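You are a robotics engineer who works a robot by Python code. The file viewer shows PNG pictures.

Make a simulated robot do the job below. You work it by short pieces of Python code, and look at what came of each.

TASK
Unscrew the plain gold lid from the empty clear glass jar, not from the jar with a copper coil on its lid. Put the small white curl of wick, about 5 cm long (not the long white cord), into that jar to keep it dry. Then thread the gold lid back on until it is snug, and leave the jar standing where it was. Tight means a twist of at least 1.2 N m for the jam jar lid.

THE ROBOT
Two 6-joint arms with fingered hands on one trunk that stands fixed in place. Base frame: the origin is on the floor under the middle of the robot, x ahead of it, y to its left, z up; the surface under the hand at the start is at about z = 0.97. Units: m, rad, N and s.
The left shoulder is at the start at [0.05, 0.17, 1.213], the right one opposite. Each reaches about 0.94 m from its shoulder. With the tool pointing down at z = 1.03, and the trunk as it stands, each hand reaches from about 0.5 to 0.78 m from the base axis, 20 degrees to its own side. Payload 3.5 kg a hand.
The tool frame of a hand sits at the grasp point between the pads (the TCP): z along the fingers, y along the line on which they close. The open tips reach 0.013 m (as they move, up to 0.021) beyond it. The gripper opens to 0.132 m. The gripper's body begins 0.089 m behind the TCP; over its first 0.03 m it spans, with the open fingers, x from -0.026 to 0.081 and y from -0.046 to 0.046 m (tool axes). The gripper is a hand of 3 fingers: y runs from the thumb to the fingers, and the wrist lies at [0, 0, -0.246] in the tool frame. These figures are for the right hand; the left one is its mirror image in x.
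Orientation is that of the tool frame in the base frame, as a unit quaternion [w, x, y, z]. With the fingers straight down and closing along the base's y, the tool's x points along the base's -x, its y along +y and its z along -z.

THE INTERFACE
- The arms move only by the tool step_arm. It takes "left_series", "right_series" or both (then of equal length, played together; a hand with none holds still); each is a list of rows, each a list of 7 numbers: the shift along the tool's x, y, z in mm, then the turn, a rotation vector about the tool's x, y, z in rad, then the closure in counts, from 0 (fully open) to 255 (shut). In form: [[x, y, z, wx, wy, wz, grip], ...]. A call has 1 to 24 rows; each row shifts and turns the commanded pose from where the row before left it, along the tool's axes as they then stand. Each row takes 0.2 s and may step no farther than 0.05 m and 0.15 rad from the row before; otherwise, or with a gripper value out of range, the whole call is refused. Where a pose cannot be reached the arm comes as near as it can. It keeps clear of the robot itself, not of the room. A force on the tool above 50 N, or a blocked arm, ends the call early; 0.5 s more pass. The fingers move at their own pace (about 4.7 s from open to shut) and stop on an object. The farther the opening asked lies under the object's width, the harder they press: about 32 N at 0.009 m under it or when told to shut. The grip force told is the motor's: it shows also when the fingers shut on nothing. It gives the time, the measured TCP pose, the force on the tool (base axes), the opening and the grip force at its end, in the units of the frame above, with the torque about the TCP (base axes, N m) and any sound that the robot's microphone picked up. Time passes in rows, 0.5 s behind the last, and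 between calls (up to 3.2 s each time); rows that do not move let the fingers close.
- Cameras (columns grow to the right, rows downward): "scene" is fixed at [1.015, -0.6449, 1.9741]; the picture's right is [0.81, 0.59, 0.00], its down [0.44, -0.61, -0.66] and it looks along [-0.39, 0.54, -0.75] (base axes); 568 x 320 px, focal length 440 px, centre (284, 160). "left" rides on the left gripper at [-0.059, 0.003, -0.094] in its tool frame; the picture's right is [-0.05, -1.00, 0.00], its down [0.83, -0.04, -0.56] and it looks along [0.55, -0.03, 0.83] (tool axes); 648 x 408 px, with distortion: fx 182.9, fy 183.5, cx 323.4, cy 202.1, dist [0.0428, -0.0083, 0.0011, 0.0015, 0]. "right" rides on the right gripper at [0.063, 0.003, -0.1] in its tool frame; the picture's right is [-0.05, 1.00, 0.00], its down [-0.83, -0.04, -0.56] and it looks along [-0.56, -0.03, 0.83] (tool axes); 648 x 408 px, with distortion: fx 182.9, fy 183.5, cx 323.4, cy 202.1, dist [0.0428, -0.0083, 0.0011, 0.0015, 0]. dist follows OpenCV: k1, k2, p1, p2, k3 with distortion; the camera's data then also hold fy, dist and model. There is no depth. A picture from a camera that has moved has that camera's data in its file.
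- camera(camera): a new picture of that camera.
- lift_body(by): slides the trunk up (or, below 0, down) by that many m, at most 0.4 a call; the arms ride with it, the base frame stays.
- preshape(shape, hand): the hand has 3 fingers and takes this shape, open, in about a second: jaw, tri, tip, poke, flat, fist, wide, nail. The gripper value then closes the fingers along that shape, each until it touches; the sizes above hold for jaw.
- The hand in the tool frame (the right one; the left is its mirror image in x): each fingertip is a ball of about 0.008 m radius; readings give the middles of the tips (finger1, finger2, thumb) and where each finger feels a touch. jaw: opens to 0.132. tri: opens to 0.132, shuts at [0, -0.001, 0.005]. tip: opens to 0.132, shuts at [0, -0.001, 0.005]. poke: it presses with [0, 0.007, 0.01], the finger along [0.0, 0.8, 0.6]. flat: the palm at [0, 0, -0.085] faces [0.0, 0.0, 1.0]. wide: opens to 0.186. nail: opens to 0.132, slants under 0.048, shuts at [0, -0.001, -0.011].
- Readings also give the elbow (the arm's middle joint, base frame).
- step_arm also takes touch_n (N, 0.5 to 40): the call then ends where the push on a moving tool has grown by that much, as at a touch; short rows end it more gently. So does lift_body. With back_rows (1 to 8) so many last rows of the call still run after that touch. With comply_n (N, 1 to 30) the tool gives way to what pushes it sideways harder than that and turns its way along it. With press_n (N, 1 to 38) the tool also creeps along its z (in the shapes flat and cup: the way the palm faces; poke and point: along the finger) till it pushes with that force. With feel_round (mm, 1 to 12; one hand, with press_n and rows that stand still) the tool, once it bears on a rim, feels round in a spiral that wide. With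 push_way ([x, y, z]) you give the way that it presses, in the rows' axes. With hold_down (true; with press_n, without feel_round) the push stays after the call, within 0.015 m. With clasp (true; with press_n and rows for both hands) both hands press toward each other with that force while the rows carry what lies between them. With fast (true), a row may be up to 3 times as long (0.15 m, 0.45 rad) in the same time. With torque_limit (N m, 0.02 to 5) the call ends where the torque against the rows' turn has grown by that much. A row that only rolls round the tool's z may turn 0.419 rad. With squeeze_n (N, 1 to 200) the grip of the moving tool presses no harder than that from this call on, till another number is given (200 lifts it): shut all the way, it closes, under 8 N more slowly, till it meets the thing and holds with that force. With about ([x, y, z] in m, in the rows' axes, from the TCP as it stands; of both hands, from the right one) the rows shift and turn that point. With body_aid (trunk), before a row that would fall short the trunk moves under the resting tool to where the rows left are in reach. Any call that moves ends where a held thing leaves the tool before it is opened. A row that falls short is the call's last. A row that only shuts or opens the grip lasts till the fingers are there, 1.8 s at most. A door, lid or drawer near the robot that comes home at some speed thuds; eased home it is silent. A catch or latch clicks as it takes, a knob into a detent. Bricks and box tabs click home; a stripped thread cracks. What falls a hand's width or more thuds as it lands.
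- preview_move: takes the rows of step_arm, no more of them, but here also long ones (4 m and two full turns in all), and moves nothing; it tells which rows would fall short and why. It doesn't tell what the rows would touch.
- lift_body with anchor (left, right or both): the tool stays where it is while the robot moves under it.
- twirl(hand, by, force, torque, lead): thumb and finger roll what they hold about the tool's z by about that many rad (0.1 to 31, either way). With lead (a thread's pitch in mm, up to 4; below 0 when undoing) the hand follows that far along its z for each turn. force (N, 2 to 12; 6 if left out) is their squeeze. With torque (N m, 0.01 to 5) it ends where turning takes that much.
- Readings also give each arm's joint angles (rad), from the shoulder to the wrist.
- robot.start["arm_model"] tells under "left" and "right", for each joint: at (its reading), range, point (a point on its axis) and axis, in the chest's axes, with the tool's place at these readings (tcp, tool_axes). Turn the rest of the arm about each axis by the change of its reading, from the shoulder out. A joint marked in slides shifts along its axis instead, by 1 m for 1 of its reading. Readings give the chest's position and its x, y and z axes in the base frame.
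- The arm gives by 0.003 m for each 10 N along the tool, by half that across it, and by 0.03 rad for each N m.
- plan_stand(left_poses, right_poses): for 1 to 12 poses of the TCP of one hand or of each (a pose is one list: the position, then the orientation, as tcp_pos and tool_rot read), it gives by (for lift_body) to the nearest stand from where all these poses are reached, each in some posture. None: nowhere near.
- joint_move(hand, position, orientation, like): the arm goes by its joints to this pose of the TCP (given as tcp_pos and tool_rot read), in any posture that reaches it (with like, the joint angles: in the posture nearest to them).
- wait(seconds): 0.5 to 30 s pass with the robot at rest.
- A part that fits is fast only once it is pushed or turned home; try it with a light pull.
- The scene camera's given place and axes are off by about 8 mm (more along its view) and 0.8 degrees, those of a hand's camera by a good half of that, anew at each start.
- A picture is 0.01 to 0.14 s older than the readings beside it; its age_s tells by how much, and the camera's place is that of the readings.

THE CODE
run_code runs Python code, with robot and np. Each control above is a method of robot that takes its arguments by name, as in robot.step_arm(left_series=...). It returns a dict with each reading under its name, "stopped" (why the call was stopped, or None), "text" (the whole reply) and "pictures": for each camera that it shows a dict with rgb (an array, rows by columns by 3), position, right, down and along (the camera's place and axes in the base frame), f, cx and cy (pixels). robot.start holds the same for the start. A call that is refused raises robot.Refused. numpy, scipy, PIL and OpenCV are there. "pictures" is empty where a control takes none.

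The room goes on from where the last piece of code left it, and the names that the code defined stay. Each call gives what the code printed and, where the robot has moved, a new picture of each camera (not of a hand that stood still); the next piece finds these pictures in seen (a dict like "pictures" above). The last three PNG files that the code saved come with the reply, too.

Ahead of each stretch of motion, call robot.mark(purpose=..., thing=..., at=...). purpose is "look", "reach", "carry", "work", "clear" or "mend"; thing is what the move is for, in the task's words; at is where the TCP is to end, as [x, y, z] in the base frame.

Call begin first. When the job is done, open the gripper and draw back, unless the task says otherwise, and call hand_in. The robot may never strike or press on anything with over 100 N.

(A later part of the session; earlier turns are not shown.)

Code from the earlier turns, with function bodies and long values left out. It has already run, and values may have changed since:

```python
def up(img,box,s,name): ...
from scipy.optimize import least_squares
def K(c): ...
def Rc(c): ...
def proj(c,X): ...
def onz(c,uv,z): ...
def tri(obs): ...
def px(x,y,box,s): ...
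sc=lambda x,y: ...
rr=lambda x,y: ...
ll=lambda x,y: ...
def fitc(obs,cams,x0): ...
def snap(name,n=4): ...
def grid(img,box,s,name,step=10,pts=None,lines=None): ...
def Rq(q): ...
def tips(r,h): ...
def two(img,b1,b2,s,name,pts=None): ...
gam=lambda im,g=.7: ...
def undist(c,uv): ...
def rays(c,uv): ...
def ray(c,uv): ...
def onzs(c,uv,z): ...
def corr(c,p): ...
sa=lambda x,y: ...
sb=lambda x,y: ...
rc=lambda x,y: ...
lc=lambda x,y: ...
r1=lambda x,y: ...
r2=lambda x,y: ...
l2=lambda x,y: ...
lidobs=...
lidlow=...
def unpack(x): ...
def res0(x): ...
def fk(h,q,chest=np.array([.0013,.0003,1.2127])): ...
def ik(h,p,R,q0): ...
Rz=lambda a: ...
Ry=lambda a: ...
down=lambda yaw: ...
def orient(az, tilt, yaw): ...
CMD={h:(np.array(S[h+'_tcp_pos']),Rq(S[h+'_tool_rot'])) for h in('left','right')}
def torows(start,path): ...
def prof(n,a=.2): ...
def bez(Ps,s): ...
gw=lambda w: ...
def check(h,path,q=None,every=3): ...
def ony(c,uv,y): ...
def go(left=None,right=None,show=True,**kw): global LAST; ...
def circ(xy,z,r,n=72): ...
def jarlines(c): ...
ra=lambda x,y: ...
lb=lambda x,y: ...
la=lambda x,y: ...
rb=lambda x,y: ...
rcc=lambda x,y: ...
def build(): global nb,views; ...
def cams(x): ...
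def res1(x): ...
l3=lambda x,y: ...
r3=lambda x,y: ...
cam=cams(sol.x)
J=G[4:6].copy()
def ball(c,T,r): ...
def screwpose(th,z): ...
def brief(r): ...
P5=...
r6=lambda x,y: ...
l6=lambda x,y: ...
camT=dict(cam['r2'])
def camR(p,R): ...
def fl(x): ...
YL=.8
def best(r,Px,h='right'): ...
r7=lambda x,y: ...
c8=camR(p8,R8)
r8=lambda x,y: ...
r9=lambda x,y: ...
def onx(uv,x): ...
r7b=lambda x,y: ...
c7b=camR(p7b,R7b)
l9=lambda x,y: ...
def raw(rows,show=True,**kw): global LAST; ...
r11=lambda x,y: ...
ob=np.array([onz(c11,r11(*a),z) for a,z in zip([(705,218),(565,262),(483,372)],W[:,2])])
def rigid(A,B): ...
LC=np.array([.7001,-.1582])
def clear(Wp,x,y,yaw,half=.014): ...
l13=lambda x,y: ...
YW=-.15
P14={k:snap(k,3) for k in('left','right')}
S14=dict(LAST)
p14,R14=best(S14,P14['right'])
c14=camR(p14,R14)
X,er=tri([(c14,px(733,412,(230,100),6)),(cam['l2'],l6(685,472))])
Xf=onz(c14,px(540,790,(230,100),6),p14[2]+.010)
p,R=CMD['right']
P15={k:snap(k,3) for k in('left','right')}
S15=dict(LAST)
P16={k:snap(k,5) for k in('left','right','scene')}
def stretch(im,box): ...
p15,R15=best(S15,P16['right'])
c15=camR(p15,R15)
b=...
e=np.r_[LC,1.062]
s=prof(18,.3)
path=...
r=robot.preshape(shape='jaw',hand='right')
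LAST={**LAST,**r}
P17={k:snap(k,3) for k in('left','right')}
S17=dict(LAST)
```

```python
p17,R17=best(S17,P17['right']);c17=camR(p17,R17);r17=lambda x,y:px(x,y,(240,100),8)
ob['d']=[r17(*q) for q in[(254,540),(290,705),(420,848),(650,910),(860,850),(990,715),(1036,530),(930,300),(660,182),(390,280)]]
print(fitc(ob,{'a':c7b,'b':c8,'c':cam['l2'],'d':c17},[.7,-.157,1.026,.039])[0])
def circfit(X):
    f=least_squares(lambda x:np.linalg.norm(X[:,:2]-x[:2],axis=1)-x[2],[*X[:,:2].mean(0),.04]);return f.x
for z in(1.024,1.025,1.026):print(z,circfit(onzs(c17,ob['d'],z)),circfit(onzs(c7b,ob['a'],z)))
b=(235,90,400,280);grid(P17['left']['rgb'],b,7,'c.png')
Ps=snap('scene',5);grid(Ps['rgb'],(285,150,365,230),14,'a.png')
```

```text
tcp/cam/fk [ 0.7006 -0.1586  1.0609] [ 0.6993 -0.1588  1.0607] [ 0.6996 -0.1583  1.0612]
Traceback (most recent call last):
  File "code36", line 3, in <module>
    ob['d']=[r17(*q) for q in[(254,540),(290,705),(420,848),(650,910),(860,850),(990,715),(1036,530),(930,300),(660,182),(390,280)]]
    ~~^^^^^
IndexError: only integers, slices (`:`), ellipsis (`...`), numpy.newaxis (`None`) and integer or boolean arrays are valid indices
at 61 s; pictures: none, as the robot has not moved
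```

```python
lo={'a':[r7b(*q) for q in[(168,610),(235,800),(380,930),(650,996),(850,958),(1030,830),(1114,620),(1050,400),(660,197),(290,335)]],
    'b':[r8(*q) for q in[(835,500),(880,605),(1010,650),(1335,350),(1280,250),(1140,206),(930,290)]],
    'c':[l9(*q) for q in[(30,575),(200,530),(450,552),(640,612),(728,705),(450,790)]],
    'd':[r17(*q) for q in[(254,540),(290,705),(420,848),(650,910),(860,850),(990,715),(1036,530),(930,300),(660,182),(390,280)]]}
print(fitc(lo,{'a':c7b,'b':c8,'c':cam['l2'],'d':c17},[.7,-.157,1.026,.039])[0])
def circfit(X):
    f=least_squares(lambda x:np.linalg.norm(X[:,:2]-x[:2],axis=1)-x[2],[*X[:,:2].mean(0),.04]);return f.x
for z in(1.024,1.025,1.026):print(z,circfit(onzs(c17,lo['d'],z)),circfit(onzs(c7b,lo['a'],z)))
b=(235,90,400,280);grid(P17['left']['rgb'],b,7,'c.png')
Ps=snap('scene',5);grid(Ps['rgb'],(285,150,365,230),14,'a.png')
```

```text
[ 0.7002 -0.158   1.025   0.0393]
1.024 [ 0.7007 -0.1578  0.0393] [ 0.7009 -0.1569  0.0395]
1.025 [ 0.7004 -0.1581  0.039 ] [ 0.7004 -0.1574  0.0391]
1.026 [ 0.7    -0.1584  0.0387] [ 0.6999 -0.1578  0.0387]
at 61 s; pictures: c.png, a.png
```

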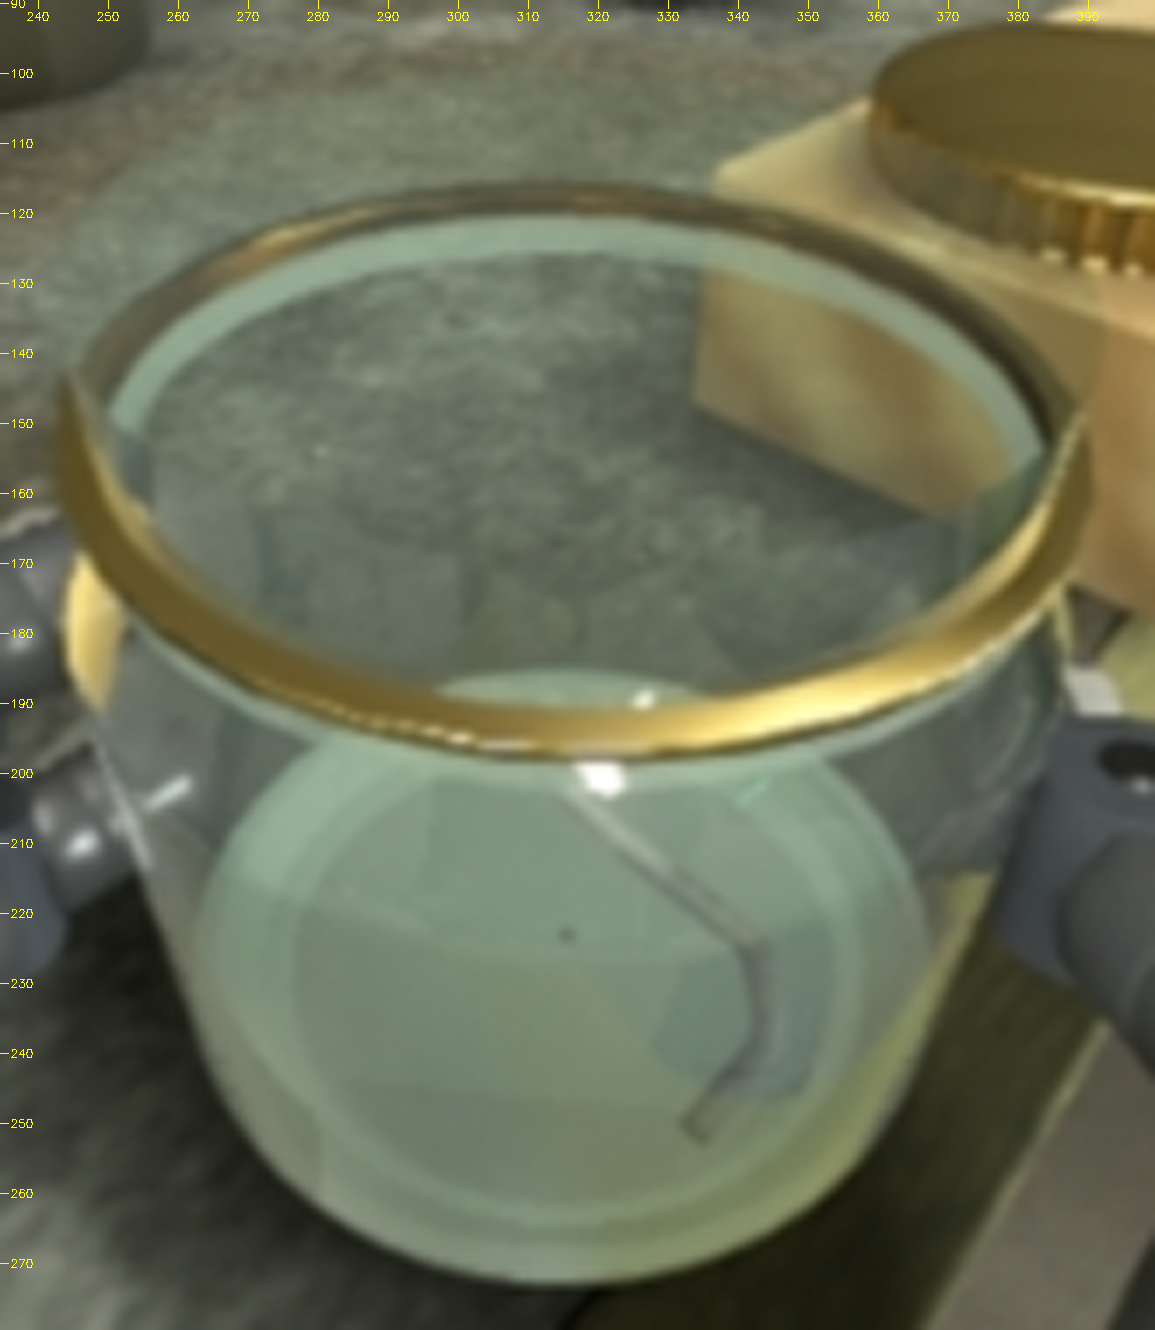

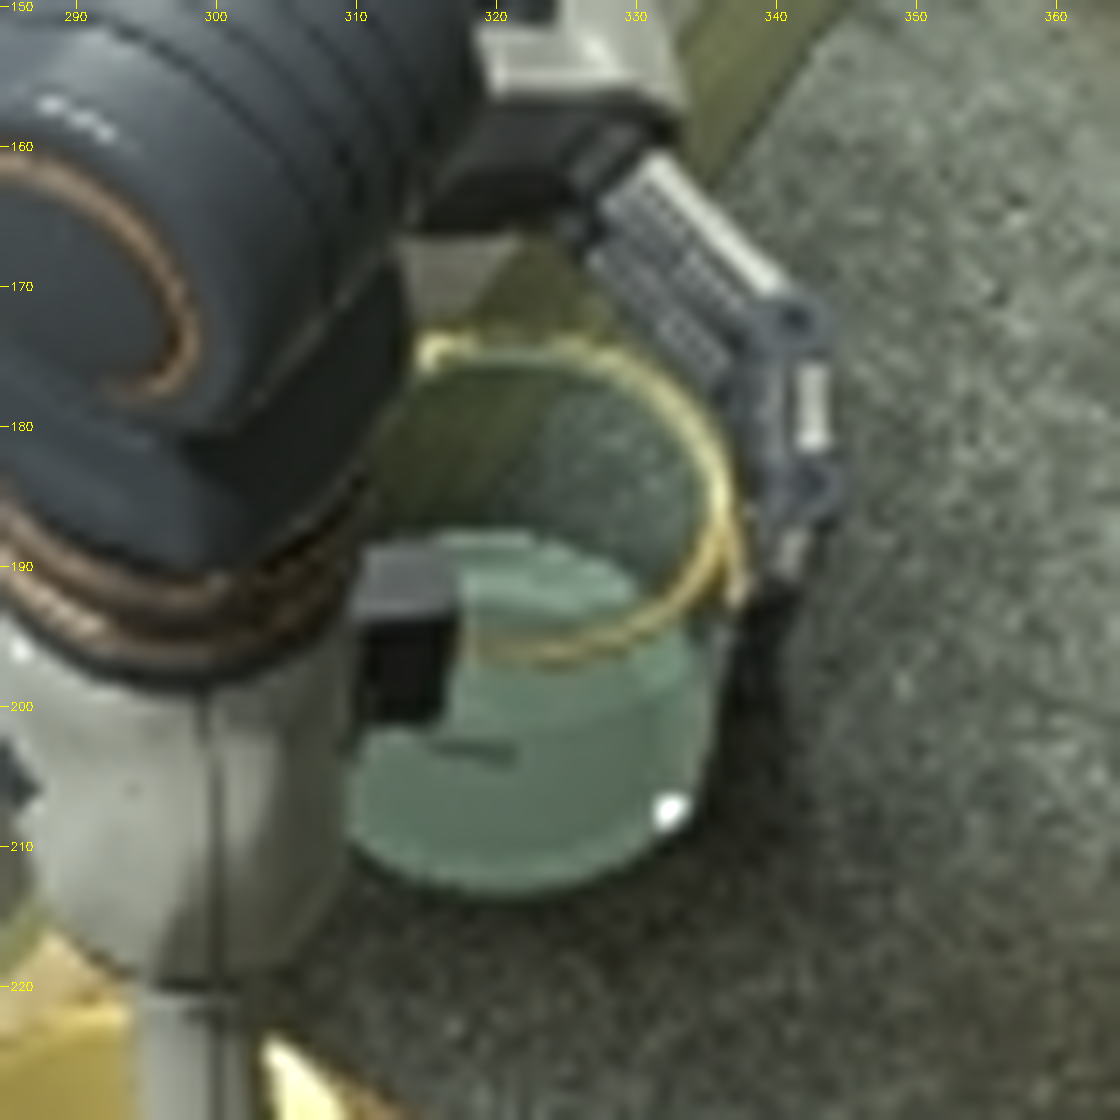

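```python
LC=np.array([.7003,-.1580]);CMD['right']=(p17.copy(),down(YL))
pg=np.r_[LC,1.0273]-down(YL)@np.array([0,.0006,0]);e=pg+[0,0,.003];g=round(gw(.089))
path=[(p17+(e-p17)*u,down(YL),g) for u in prof(8,.3)]+[(e-[0,0,.001*i],down(YL),g) for i in range(1,6)]
r=go(None,path,touch_n=2.5,show=False);print(r['stopped'],r['right_tcp_pos'],r['right_gripper_width'],r.get('right_touch'))
r=raw([[0]*6+[g]]*2+[[0]*6+[255]]*2,press_n=3,squeeze_n=9)
P18={k:snap(k,3) for k in('left','right')};S18=dict(LAST)
grid(gam(P18['right']['rgb']),(240,110,410,270),8,'a.png')
grid(gam(P18['left']['rgb']),(330,50,490,190),8,'c.png')
```

```text
left err mm [ 0.1  0.1 -0.5] rad [ 0.006  0.001 -0.   ]
right err mm [0. 0. 0.] rad [0. 0. 0.]
stopped in row 13 (right hand): the force on the tool changed by as much as was asked; the commanded pose now lies on the row's line, as far along as the tool got [0.7011, -0.1581, 1.0281] 0.0892 [[0.0092, 0.0553, 0.0134], None, None]
time: 67.2
right_tcp_pos: [0.7006, -0.1582, 1.0282]
right_tool_rot: [-0.001, -0.387, 0.922, 0.001]
right_contact_force: [0.1, 1.7, 3.0]
right_mean force: [-0.26, 0.44, 2.65]
right_wrist_torque: [0.12, 0.14, 0.04]
right_gripper_width: 0.0705
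right_gripper_force: 9.0
right_shape: jaw
right_fingertips: [[0.0117, 0.0402, 0.0052], [-0.0122, 0.041, 0.0049], [-0.0001, -0.0489, 0.004]]
right_touch: [[0.0099, 0.0362, 0.0081], [-0.0095, 0.037, 0.0082], [0.0001, -0.0431, 0.0041]]
right_joint angles: [-0.017, 1.667, 0.0, 0.232, 0.003, -1.669, -2.349]
right_elbow: [0.6001, -0.1613, 1.2676]
right joints allow a turn about the tool's z of: [5.236, -0.524]
at 67 s; pictures: scene, right, a.png, c.png
```

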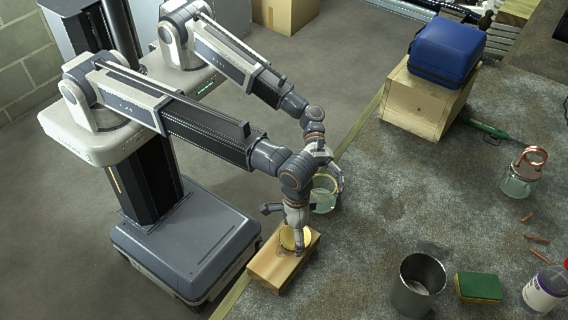

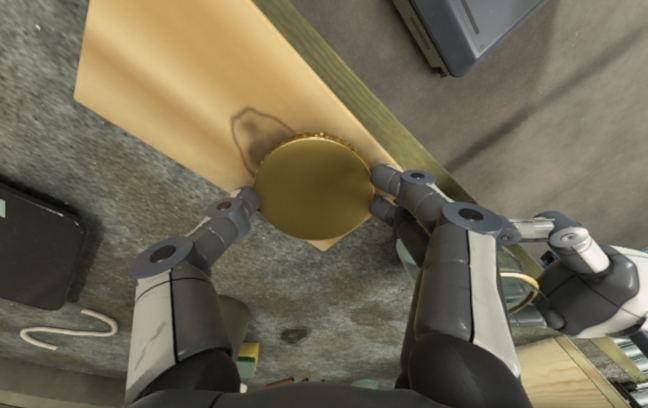

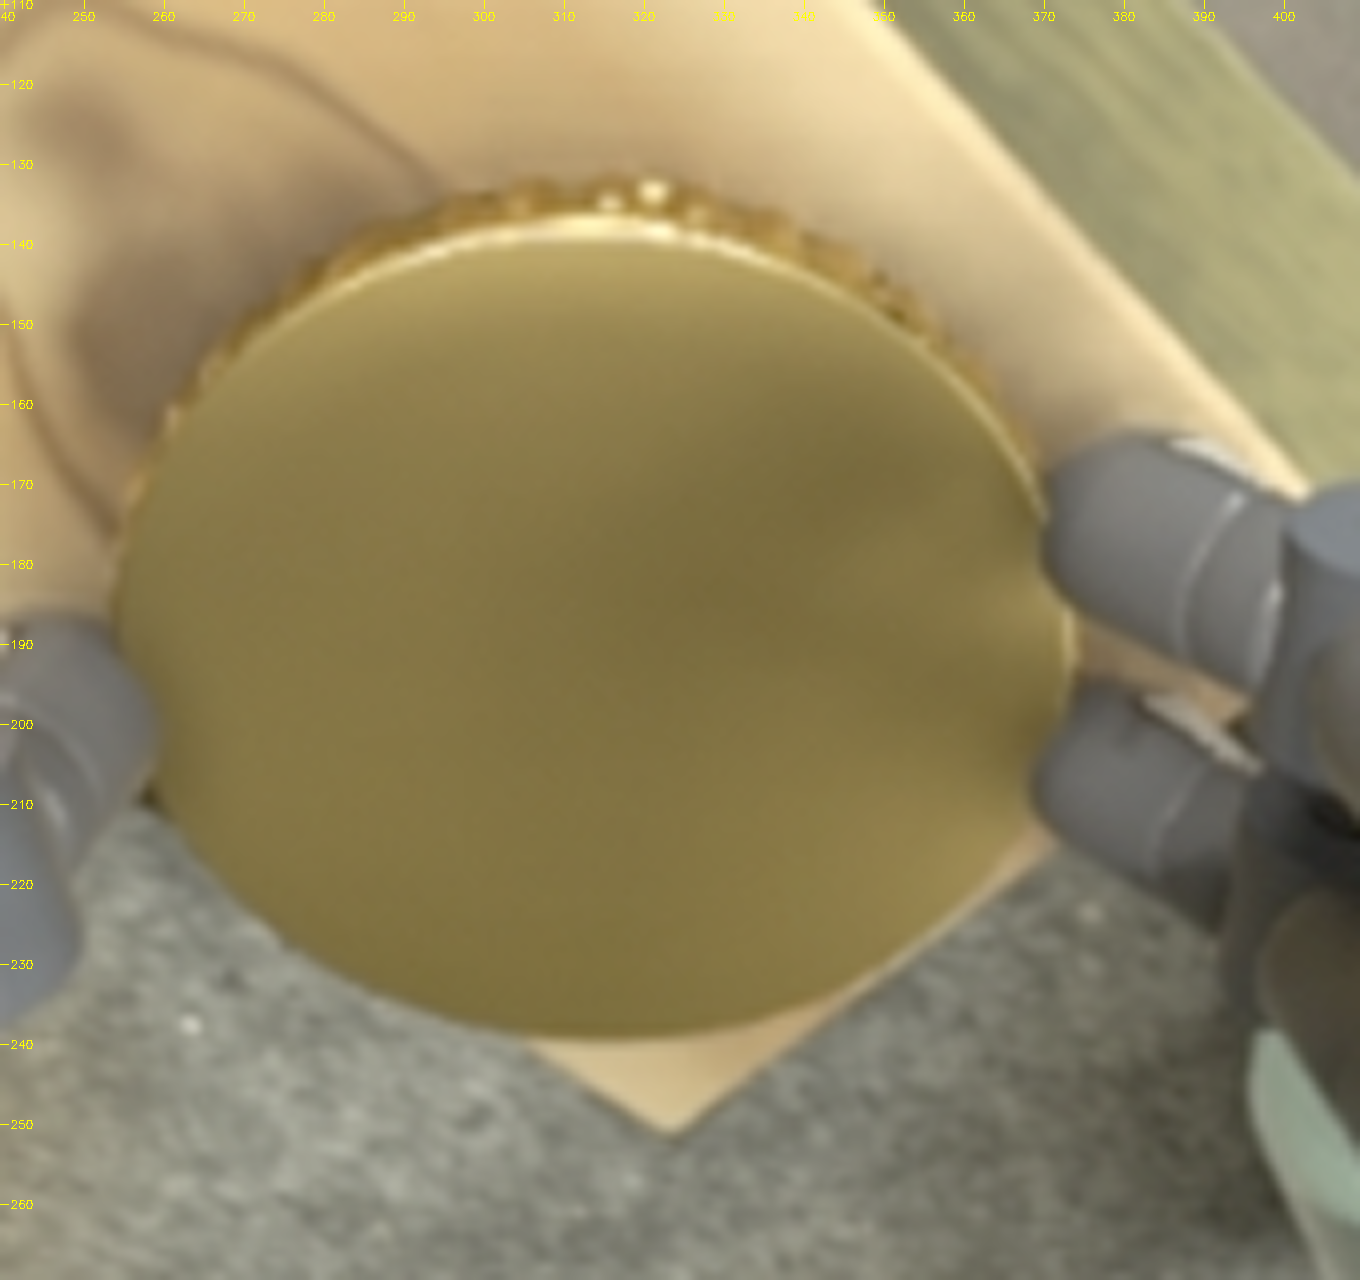

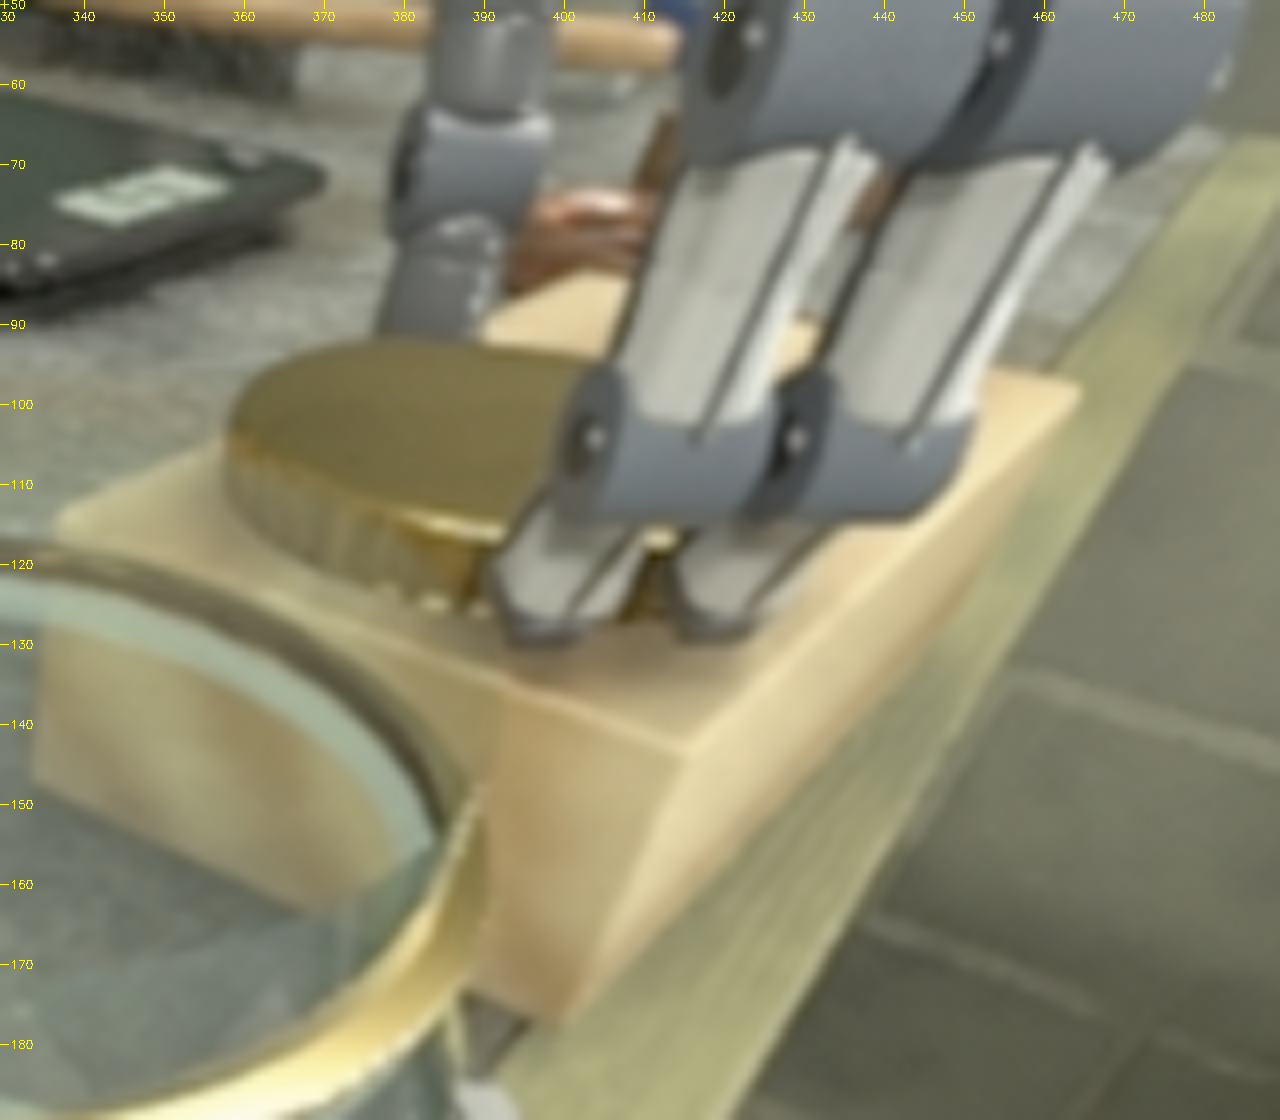

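```python
robot.mark(purpose='carry',thing='the gold lid, back onto the jar',at=[*map(float,J),1.066])
r=raw([[0,0,-2,0,0,0,255],[0,0,-4,0,0,0,255],[0,0,-6,0,0,0,255],[0,0,-6,0,0,0,255]])
P19={k:snap(k,3) for k in('left','right')};S19=dict(LAST)
grid(gam(P19['right']['rgb']),(240,110,410,270),8,'a.png')
grid(gam(P19['left']['rgb']),(330,30,490,170),8,'c.png')
```

```text
time: 68.5
right_tcp_pos: [0.6994, -0.1588, 1.0449]
right_tool_rot: [0.0, -0.388, 0.922, 0.0]
right_contact_force: [0.0, -0.5, 0.4]
right_wrist_torque: [-0.02, -0.03, -0.02]
right_gripper_width: 0.0704
right_gripper_force: 9.2
right_shape: jaw
right_fingertips: [[0.0126, 0.0387, 0.0043], [-0.0122, 0.041, 0.0049], [-0.0001, -0.0489, 0.004]]
right_touch: [[0.0098, 0.034, 0.0049], [-0.0104, 0.0344, 0.0059], [-0.0005, -0.0431, 0.0049]]
right_joint angles: [-0.017, 1.693, 0.0, 0.232, 0.0, -1.691, -2.349]
right_elbow: [0.5967, -0.1581, 1.2782]
right joints allow a turn about the tool's z of: [5.236, -0.524]
at 68 s; pictures: scene, right, a.png, c.png
```

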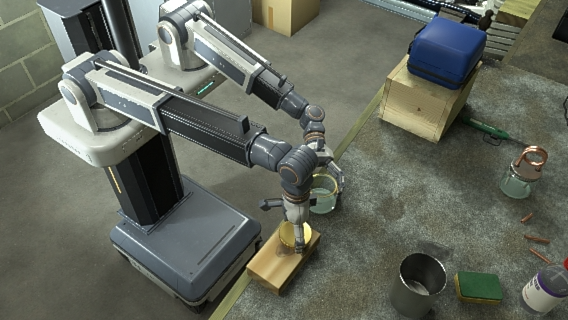

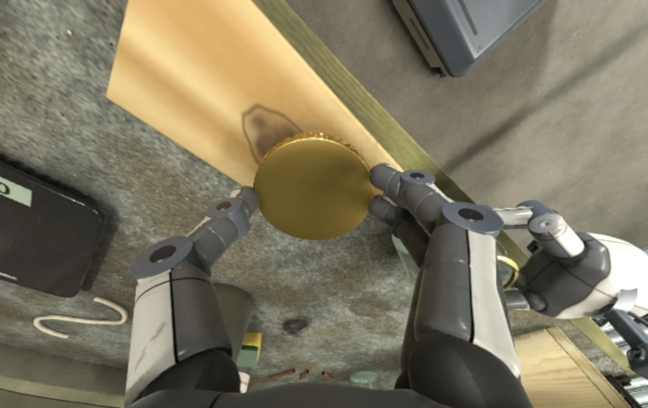

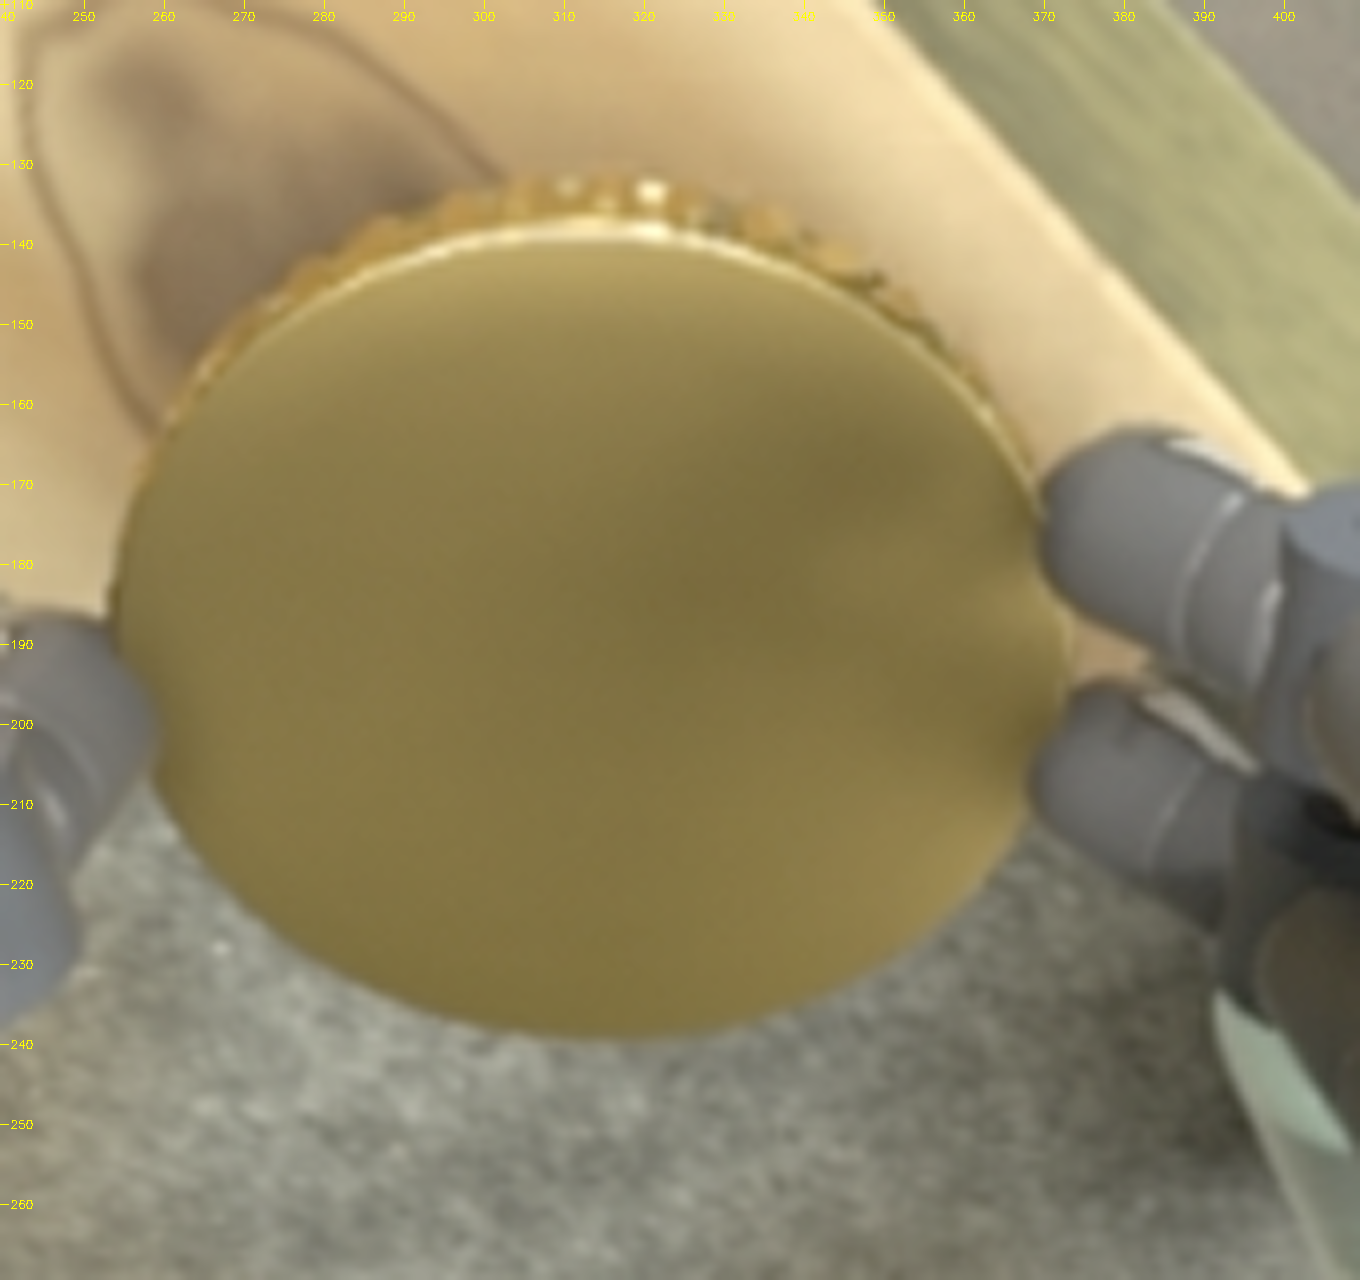

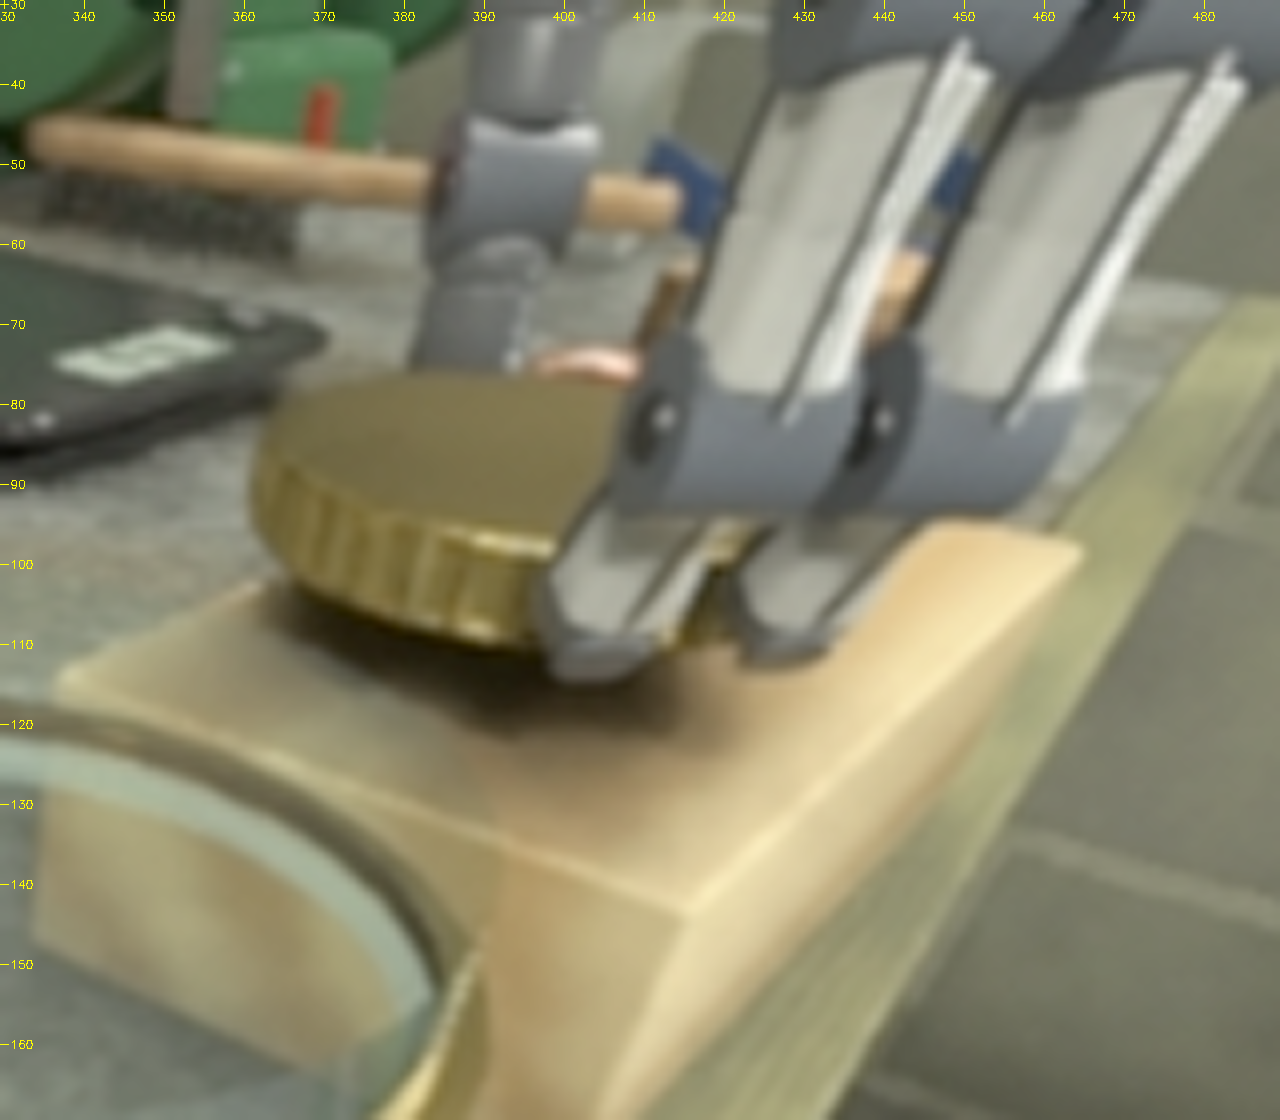

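```python
def lid_in_tool(uv,r=.0391):
    f=least_squares(lambda x:np.linalg.norm(onzs(camT,uv,x[2])[:,:2]-x[:2],axis=1)-r,[0,0,0]);return f.x
lt=lid_in_tool([r6(*q) for q in[(112,600),(200,865),(370,992),(610,1042),(830,1000),(980,885),(1073,640),(960,385),(600,218),(260,325)]]);print('lid top in tool',lt)
l17=lambda x,y:px(x,y,(235,90),7)
p19,R19=best(S19,P19['right']);CMD['right']=(p19.copy(),down(YL))
Y1=1.55;cT=np.r_[lt[:2],0];Jn=np.array([.6784,-.0002])
e=np.r_[Jn,1.076]-down(Y1)@cT
path=[(bez([p19,p19+[0,.025,.055],e+[0,-.02,.035],e],u),down(YL+(Y1-YL)*u),255) for u in prof(14,.3)]
check('right',path,every=1)
r=go(None,path,show=False);brief(r)
P20={k:snap(k,4) for k in('left','right')};S20=dict(LAST)
grid(gam(P20['right']['rgb']),(240,100,410,260),8,'a.png')
grid(P20['left']['rgb'],(200,40,430,220),6,'c.png')
```

```text
lid top in tool [-0.0018 -0.0039  0.0033]
tcp/cam/fk [ 0.6994 -0.1588  1.0449] [ 0.6993 -0.1579  1.045 ] [ 0.6982 -0.1583  1.0451]
right max step 21.210137156939105 0.07645631067961174
0 [ 0.699  -0.1574  1.047 ] [-0.02  1.69  0.    0.23  0.   -1.69 -2.36] wrist [ 0.699 -0.157  1.293]
1 [ 0.6988 -0.1541  1.0527] [-0.02  1.7   0.    0.23  0.   -1.7  -2.38] wrist [ 0.699 -0.154  1.299]
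2 [ 0.6982 -0.1473  1.0614] [-0.03  1.71  0.    0.24  0.   -1.72 -2.42] wrist [ 0.698 -0.147  1.307]
3 [ 0.6966 -0.1353  1.072 ] [-0.05  1.73  0.    0.24  0.   -1.73 -2.46] wrist [ 0.697 -0.135  1.318]
4 [ 0.6938 -0.118   1.0822] [-0.08  1.75  0.    0.24  0.   -1.75 -2.51] wrist [ 0.694 -0.118  1.328]
5 [ 0.6904 -0.0986  1.0896] [-0.11  1.76  0.    0.24  0.   -1.76 -2.56] wrist [ 0.69  -0.099  1.336]
6 [ 0.6867 -0.0782  1.0943] [-0.14  1.76  0.    0.24  0.   -1.77 -2.6 ] wrist [ 0.687 -0.078  1.34 ]
7 [ 0.6831 -0.058   1.0961] [-0.17  1.77  0.    0.24  0.   -1.77 -2.65] wrist [ 0.683 -0.058  1.342]
8 [ 0.6797 -0.0391  1.095 ] [-0.2   1.77  0.    0.24  0.   -1.77 -2.69] wrist [ 0.68  -0.039  1.341]
9 [ 0.6769 -0.0226  1.0912] [-0.23  1.76  0.    0.24  0.   -1.76 -2.74] wrist [ 0.677 -0.023  1.337]
10 [ 0.6753 -0.0115  1.0858] [-0.25  1.75  0.    0.24  0.   -1.75 -2.79] wrist [ 0.675 -0.011  1.332]
11 [ 0.6747 -0.0054  1.0808] [-0.26  1.74  0.    0.24  0.   -1.74 -2.83] wrist [ 0.675 -0.005  1.327]
12 [ 0.6745 -0.0026  1.0773] [-0.26  1.74  0.    0.24  0.   -1.74 -2.85] wrist [ 0.675 -0.003  1.323]
13 [ 0.6745 -0.0019  1.076 ] [-0.26  1.74  0.    0.24  0.   -1.74 -2.86] wrist [ 0.675 -0.002  1.322]
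left err mm [ 0.1  0.2 -0.4] rad [ 0.004 -0.002  0.005]
right err mm [ 1.7  1.7 -1.6] rad [ 0.003 -0.    -0.01 ]
stopped None
left_tcp_pos [0.6783, 0.0011, 1.0078]
left_contact_force [0.0, 0.6, 0.8]
left_wrist_torque [0.02, 0.03, -0.02]
left_gripper_width 0.0741
left_gripper_force 31.6
left_touch [[-0.0127, 0.04, 0.0049], [0.0103, 0.0396, 0.0051], [-0.0002, -0.0421, 0.0009]]
left_joint angles [0.031, 1.26, 0.0, 0.077, 1.552, -0.874, -0.232]
right_tcp_pos [0.6762, -0.0002, 1.0744]
right_contact_force [-0.1, -0.5, -0.6]
right_wrist_torque [0.03, -0.02, 0.01]
right_gripper_width 0.0704
right_gripper_force 9.0
right_touch [[0.0103, 0.0342, 0.0051], [-0.01, 0.0351, 0.0067], [0.0007, -0.0431, 0.0051]]
right_joint angles [-0.264, 1.74, 0.0, 0.237, 0.002, -1.738, -2.847]
right joints allow a turn about the tool's z of [5.76, 0.0]
at 72 s; pictures: scene, right, a.png, c.png
```

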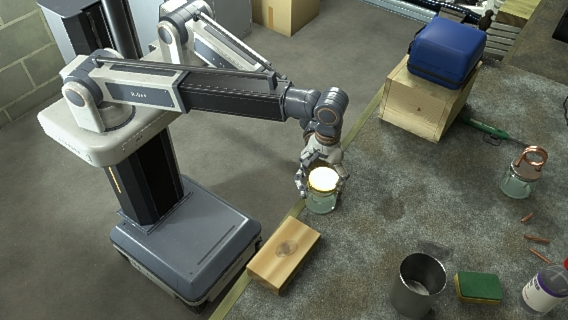

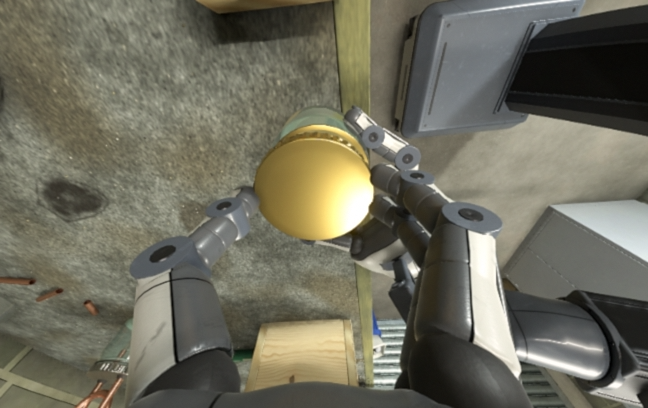

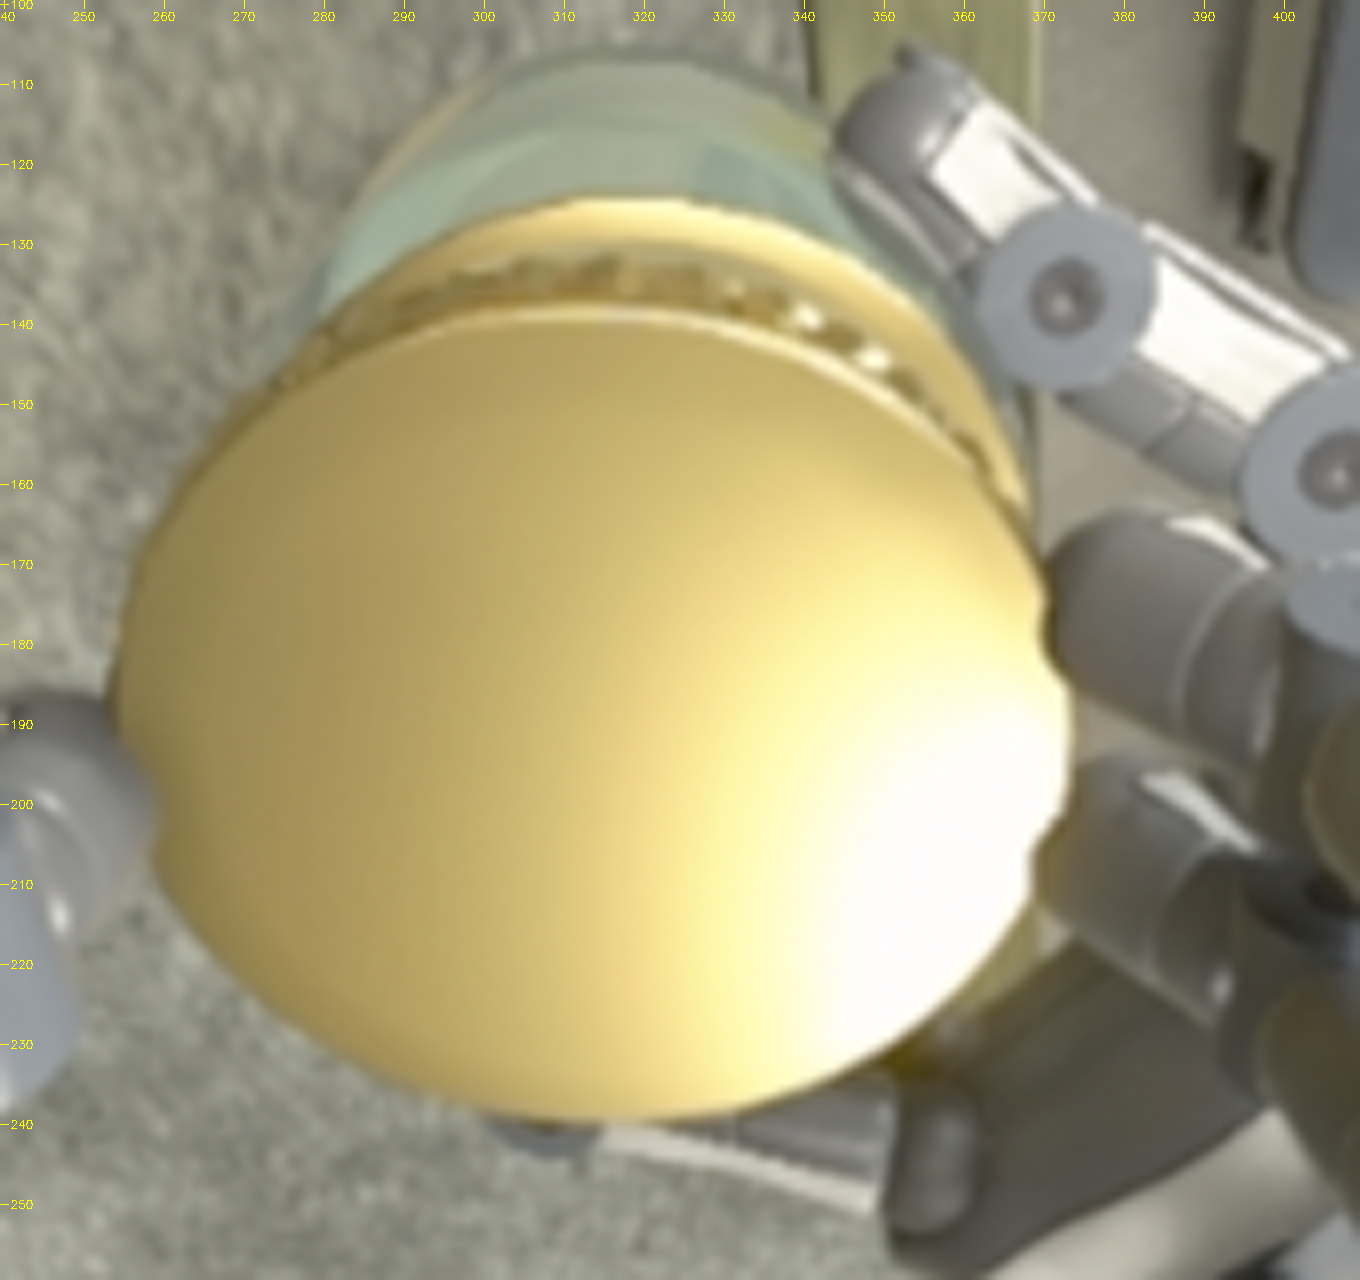

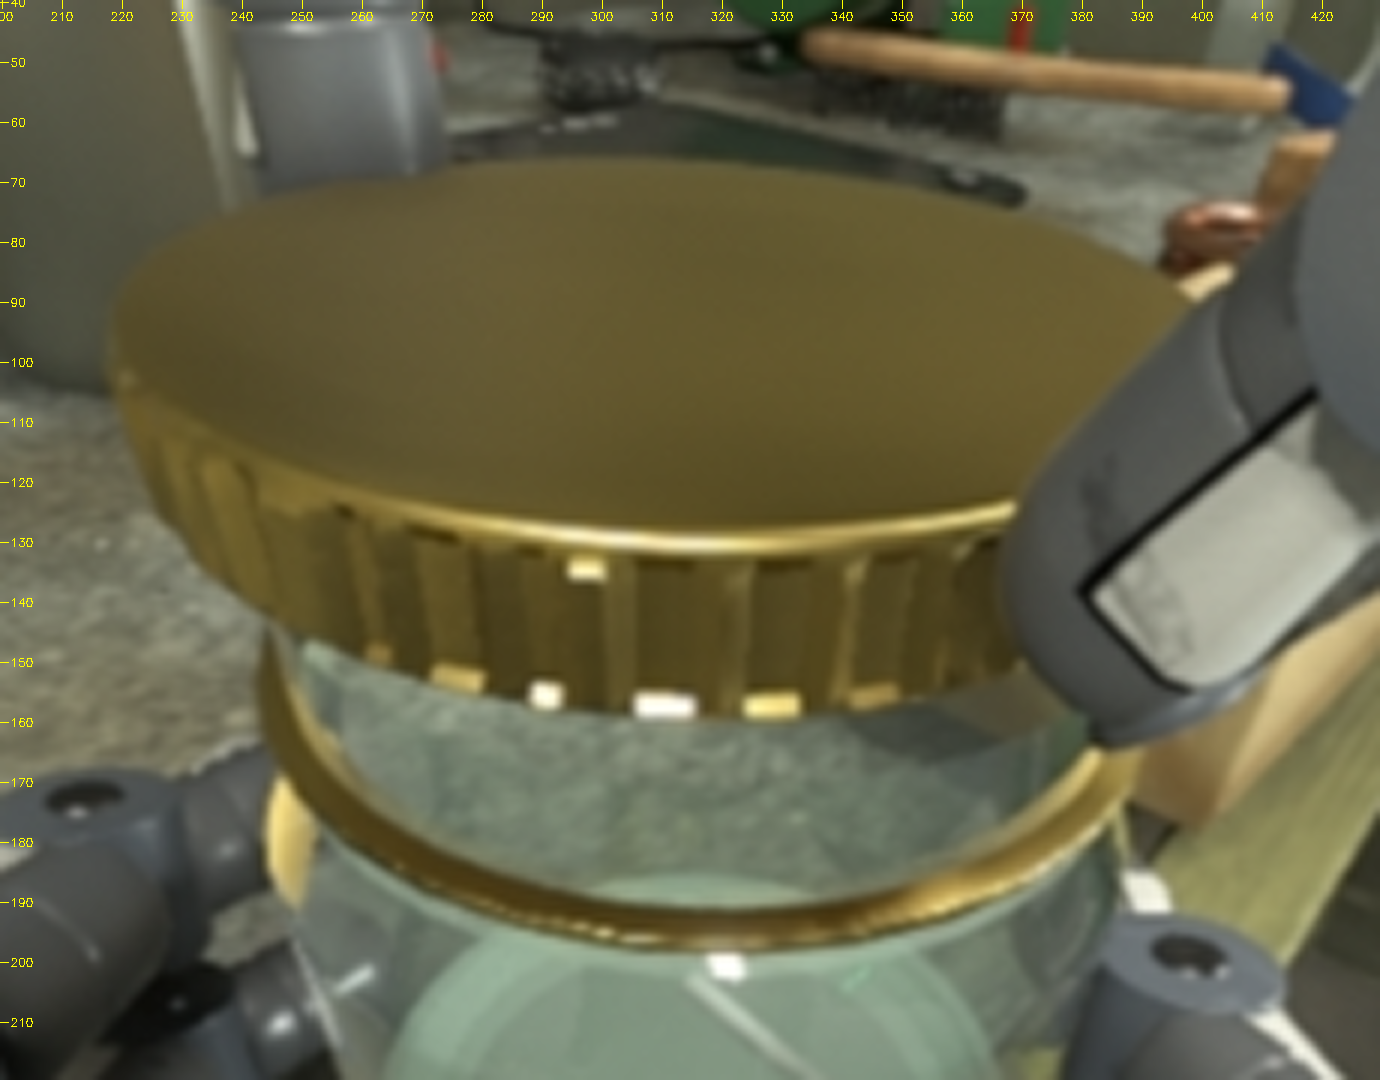

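```python
p20,R20=best(S20,P20['right']);c20=camR(p20,R20);l20=lambda x,y:px(x,y,(200,40),6)
top=[(cam['l2'],[l20(*p) for p in[(106,350),(140,265),(240,205),(420,168),(620,156),(850,172),(1040,218),(1180,292),(300,490),(500,537),(700,551),(900,541)]])]
low=[(cam['l2'],[l20(*p) for p in[(165,520),(260,612),(420,677),(560,708),(700,718),(860,712)]])]
f=least_squares(lambda x:np.r_[fl(x),(x[5]-.0103)],[*J,1.073,0,0,.0103]);print('left only',f.x,f.fun.std())
f0=least_squares(lambda x:np.r_[fl(x),(x[5]-.0103),x[3],x[4]],[*J,1.073,0,0,.0103]);print('left level',f0.x,f0.fun.std())
top.append((c20,[r17(*p) for p in[(108,700),(200,945),(370,1072),(610,1123),(830,1080),(980,968),(1075,720),(960,460),(600,303),(260,410)]]))
f=least_squares(fl,[*J,1.073,0,0,.0103]);print('both',f.x,f.fun.std())
colL=[l20(*p) for p in[(258,690),(300,790),(400,878),(550,937),(720,955),(900,932),(1040,870),(1125,790)]]
colR=[r17(*p) for p in[(330,320),(470,230),(640,197),(800,230),(930,325),(1010,450)]]
for z in(1.045,1.046,1.047):print(z,'collar L',circfit(onzs(cam['l2'],colL,z)),'R',circfit(onzs(c20,colR,z)))
def fitr(c,uv,r,z0):return least_squares(lambda x:np.linalg.norm(onzs(c,uv,x[2])[:,:2]-x[:2],axis=1)-r,[*J,z0]).x
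print('ref P2 lid',fitr(cam['l2'],lidobs['l2'],.0393,1.06),'collar',circfit(onzs(cam['l2'],lidlow['l2'],1.046)))
```

```text
tcp/cam/fk [ 0.6762 -0.0002  1.0744] [ 0.6761 -0.0001  1.0758] [0.6762 0.0003 1.0762]
left only [ 0.68    0.001   1.0731 -0.0126  0.018   0.0103] 0.0001634350381445065
left level [ 0.6772  0.0029  1.0742 -0.0001  0.0001  0.0099] 0.00045640340598174754
both [ 0.6797  0.0017  1.0733 -0.0085  0.0171  0.01  ] 0.0002197305044278172
1.045 collar L [0.676  0.0018 0.0385] R [ 0.6771 -0.      0.0384]
1.046 collar L [0.6749 0.0031 0.0378] R [ 0.677  -0.0005  0.0381]
1.047 collar L [0.6737 0.0044 0.0371] R [ 0.677  -0.001   0.0378]
ref P2 lid [ 0.6794 -0.0009  1.0596] collar [0.6768 0.0019 0.0376]
at 72 s; pictures: none, as the robot has not moved
```

```python
Y1=1.542;CMD['right']=(p20.copy(),down(Y1))
cT=down(Y1).T@np.r_[f.x[:2]-p20[:2],0];print('cT',cT)
Jn=np.array([.6771,.0008]);e=np.r_[Jn,1.073]-down(Y1)@cT
path=[(p20+(e-p20)*[.6,.6,.3],down(Y1),255),(e+[0,0,.001],down(Y1),255)]+[(e-[0,0,.0013*i],down(Y1),255) for i in range(0,9)]
r=go(None,path,touch_n=3,show=False);brief(r);print(r['text'].split('\n')[-1])
P21={k:snap(k,4) for k in('left','right')};S21=dict(LAST)
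grid(gam(P21['right']['rgb']),(240,100,410,260),6,'a.png')
grid(P21['left']['rgb'],(200,40,430,220),6,'c.png')
grid(P5['left']['rgb'],(200,40,430,220),6,'b.png')
```

```text
cT [-0.0018 -0.0035  0.    ]
left err mm [ 0.1 -0.1 -0.6] rad [0.006 0.    0.003]
right err mm [0.6 0.2 0.9] rad [ 0.006 -0.    -0.002]
stopped None
left_tcp_pos [0.6783, 0.0008, 1.0076]
left_contact_force [-0.1, -1.0, -0.5]
left_wrist_torque [0.08, 0.05, 0.02]
left_gripper_width 0.0742
left_gripper_force 31.7
left_touch [[-0.0122, 0.0408, 0.0059], [0.011, 0.0402, 0.0048], [-0.0003, -0.0422, 0.001]]
left_joint angles [0.031, 1.26, 0.0, 0.077, 1.552, -0.873, -0.234]
right_tcp_pos [0.6741, -0.0007, 1.0635]
right_contact_force [0.0, 0.8, 1.5]
right_wrist_torque [0.0, 0.07, 0.0]
right_gripper_width 0.0702
right_gripper_force 8.8
right_touch [[0.0104, 0.0343, 0.0044], [-0.0108, 0.0342, 0.0054], [-0.0001, -0.0436, 0.0056]]
right_joint angles [-0.262, 1.723, 0.0, 0.232, 0.003, -1.721, -2.847]
right joints allow a turn about the tool's z of [5.76, 0.0]
chest axes: [[1.0, 0.0, -0.001], [0.0, 1.0, -0.0001], [0.001, 0.0001, 1.0]]
at 74 s; pictures: scene, right, a.png, c.png, b.png
```

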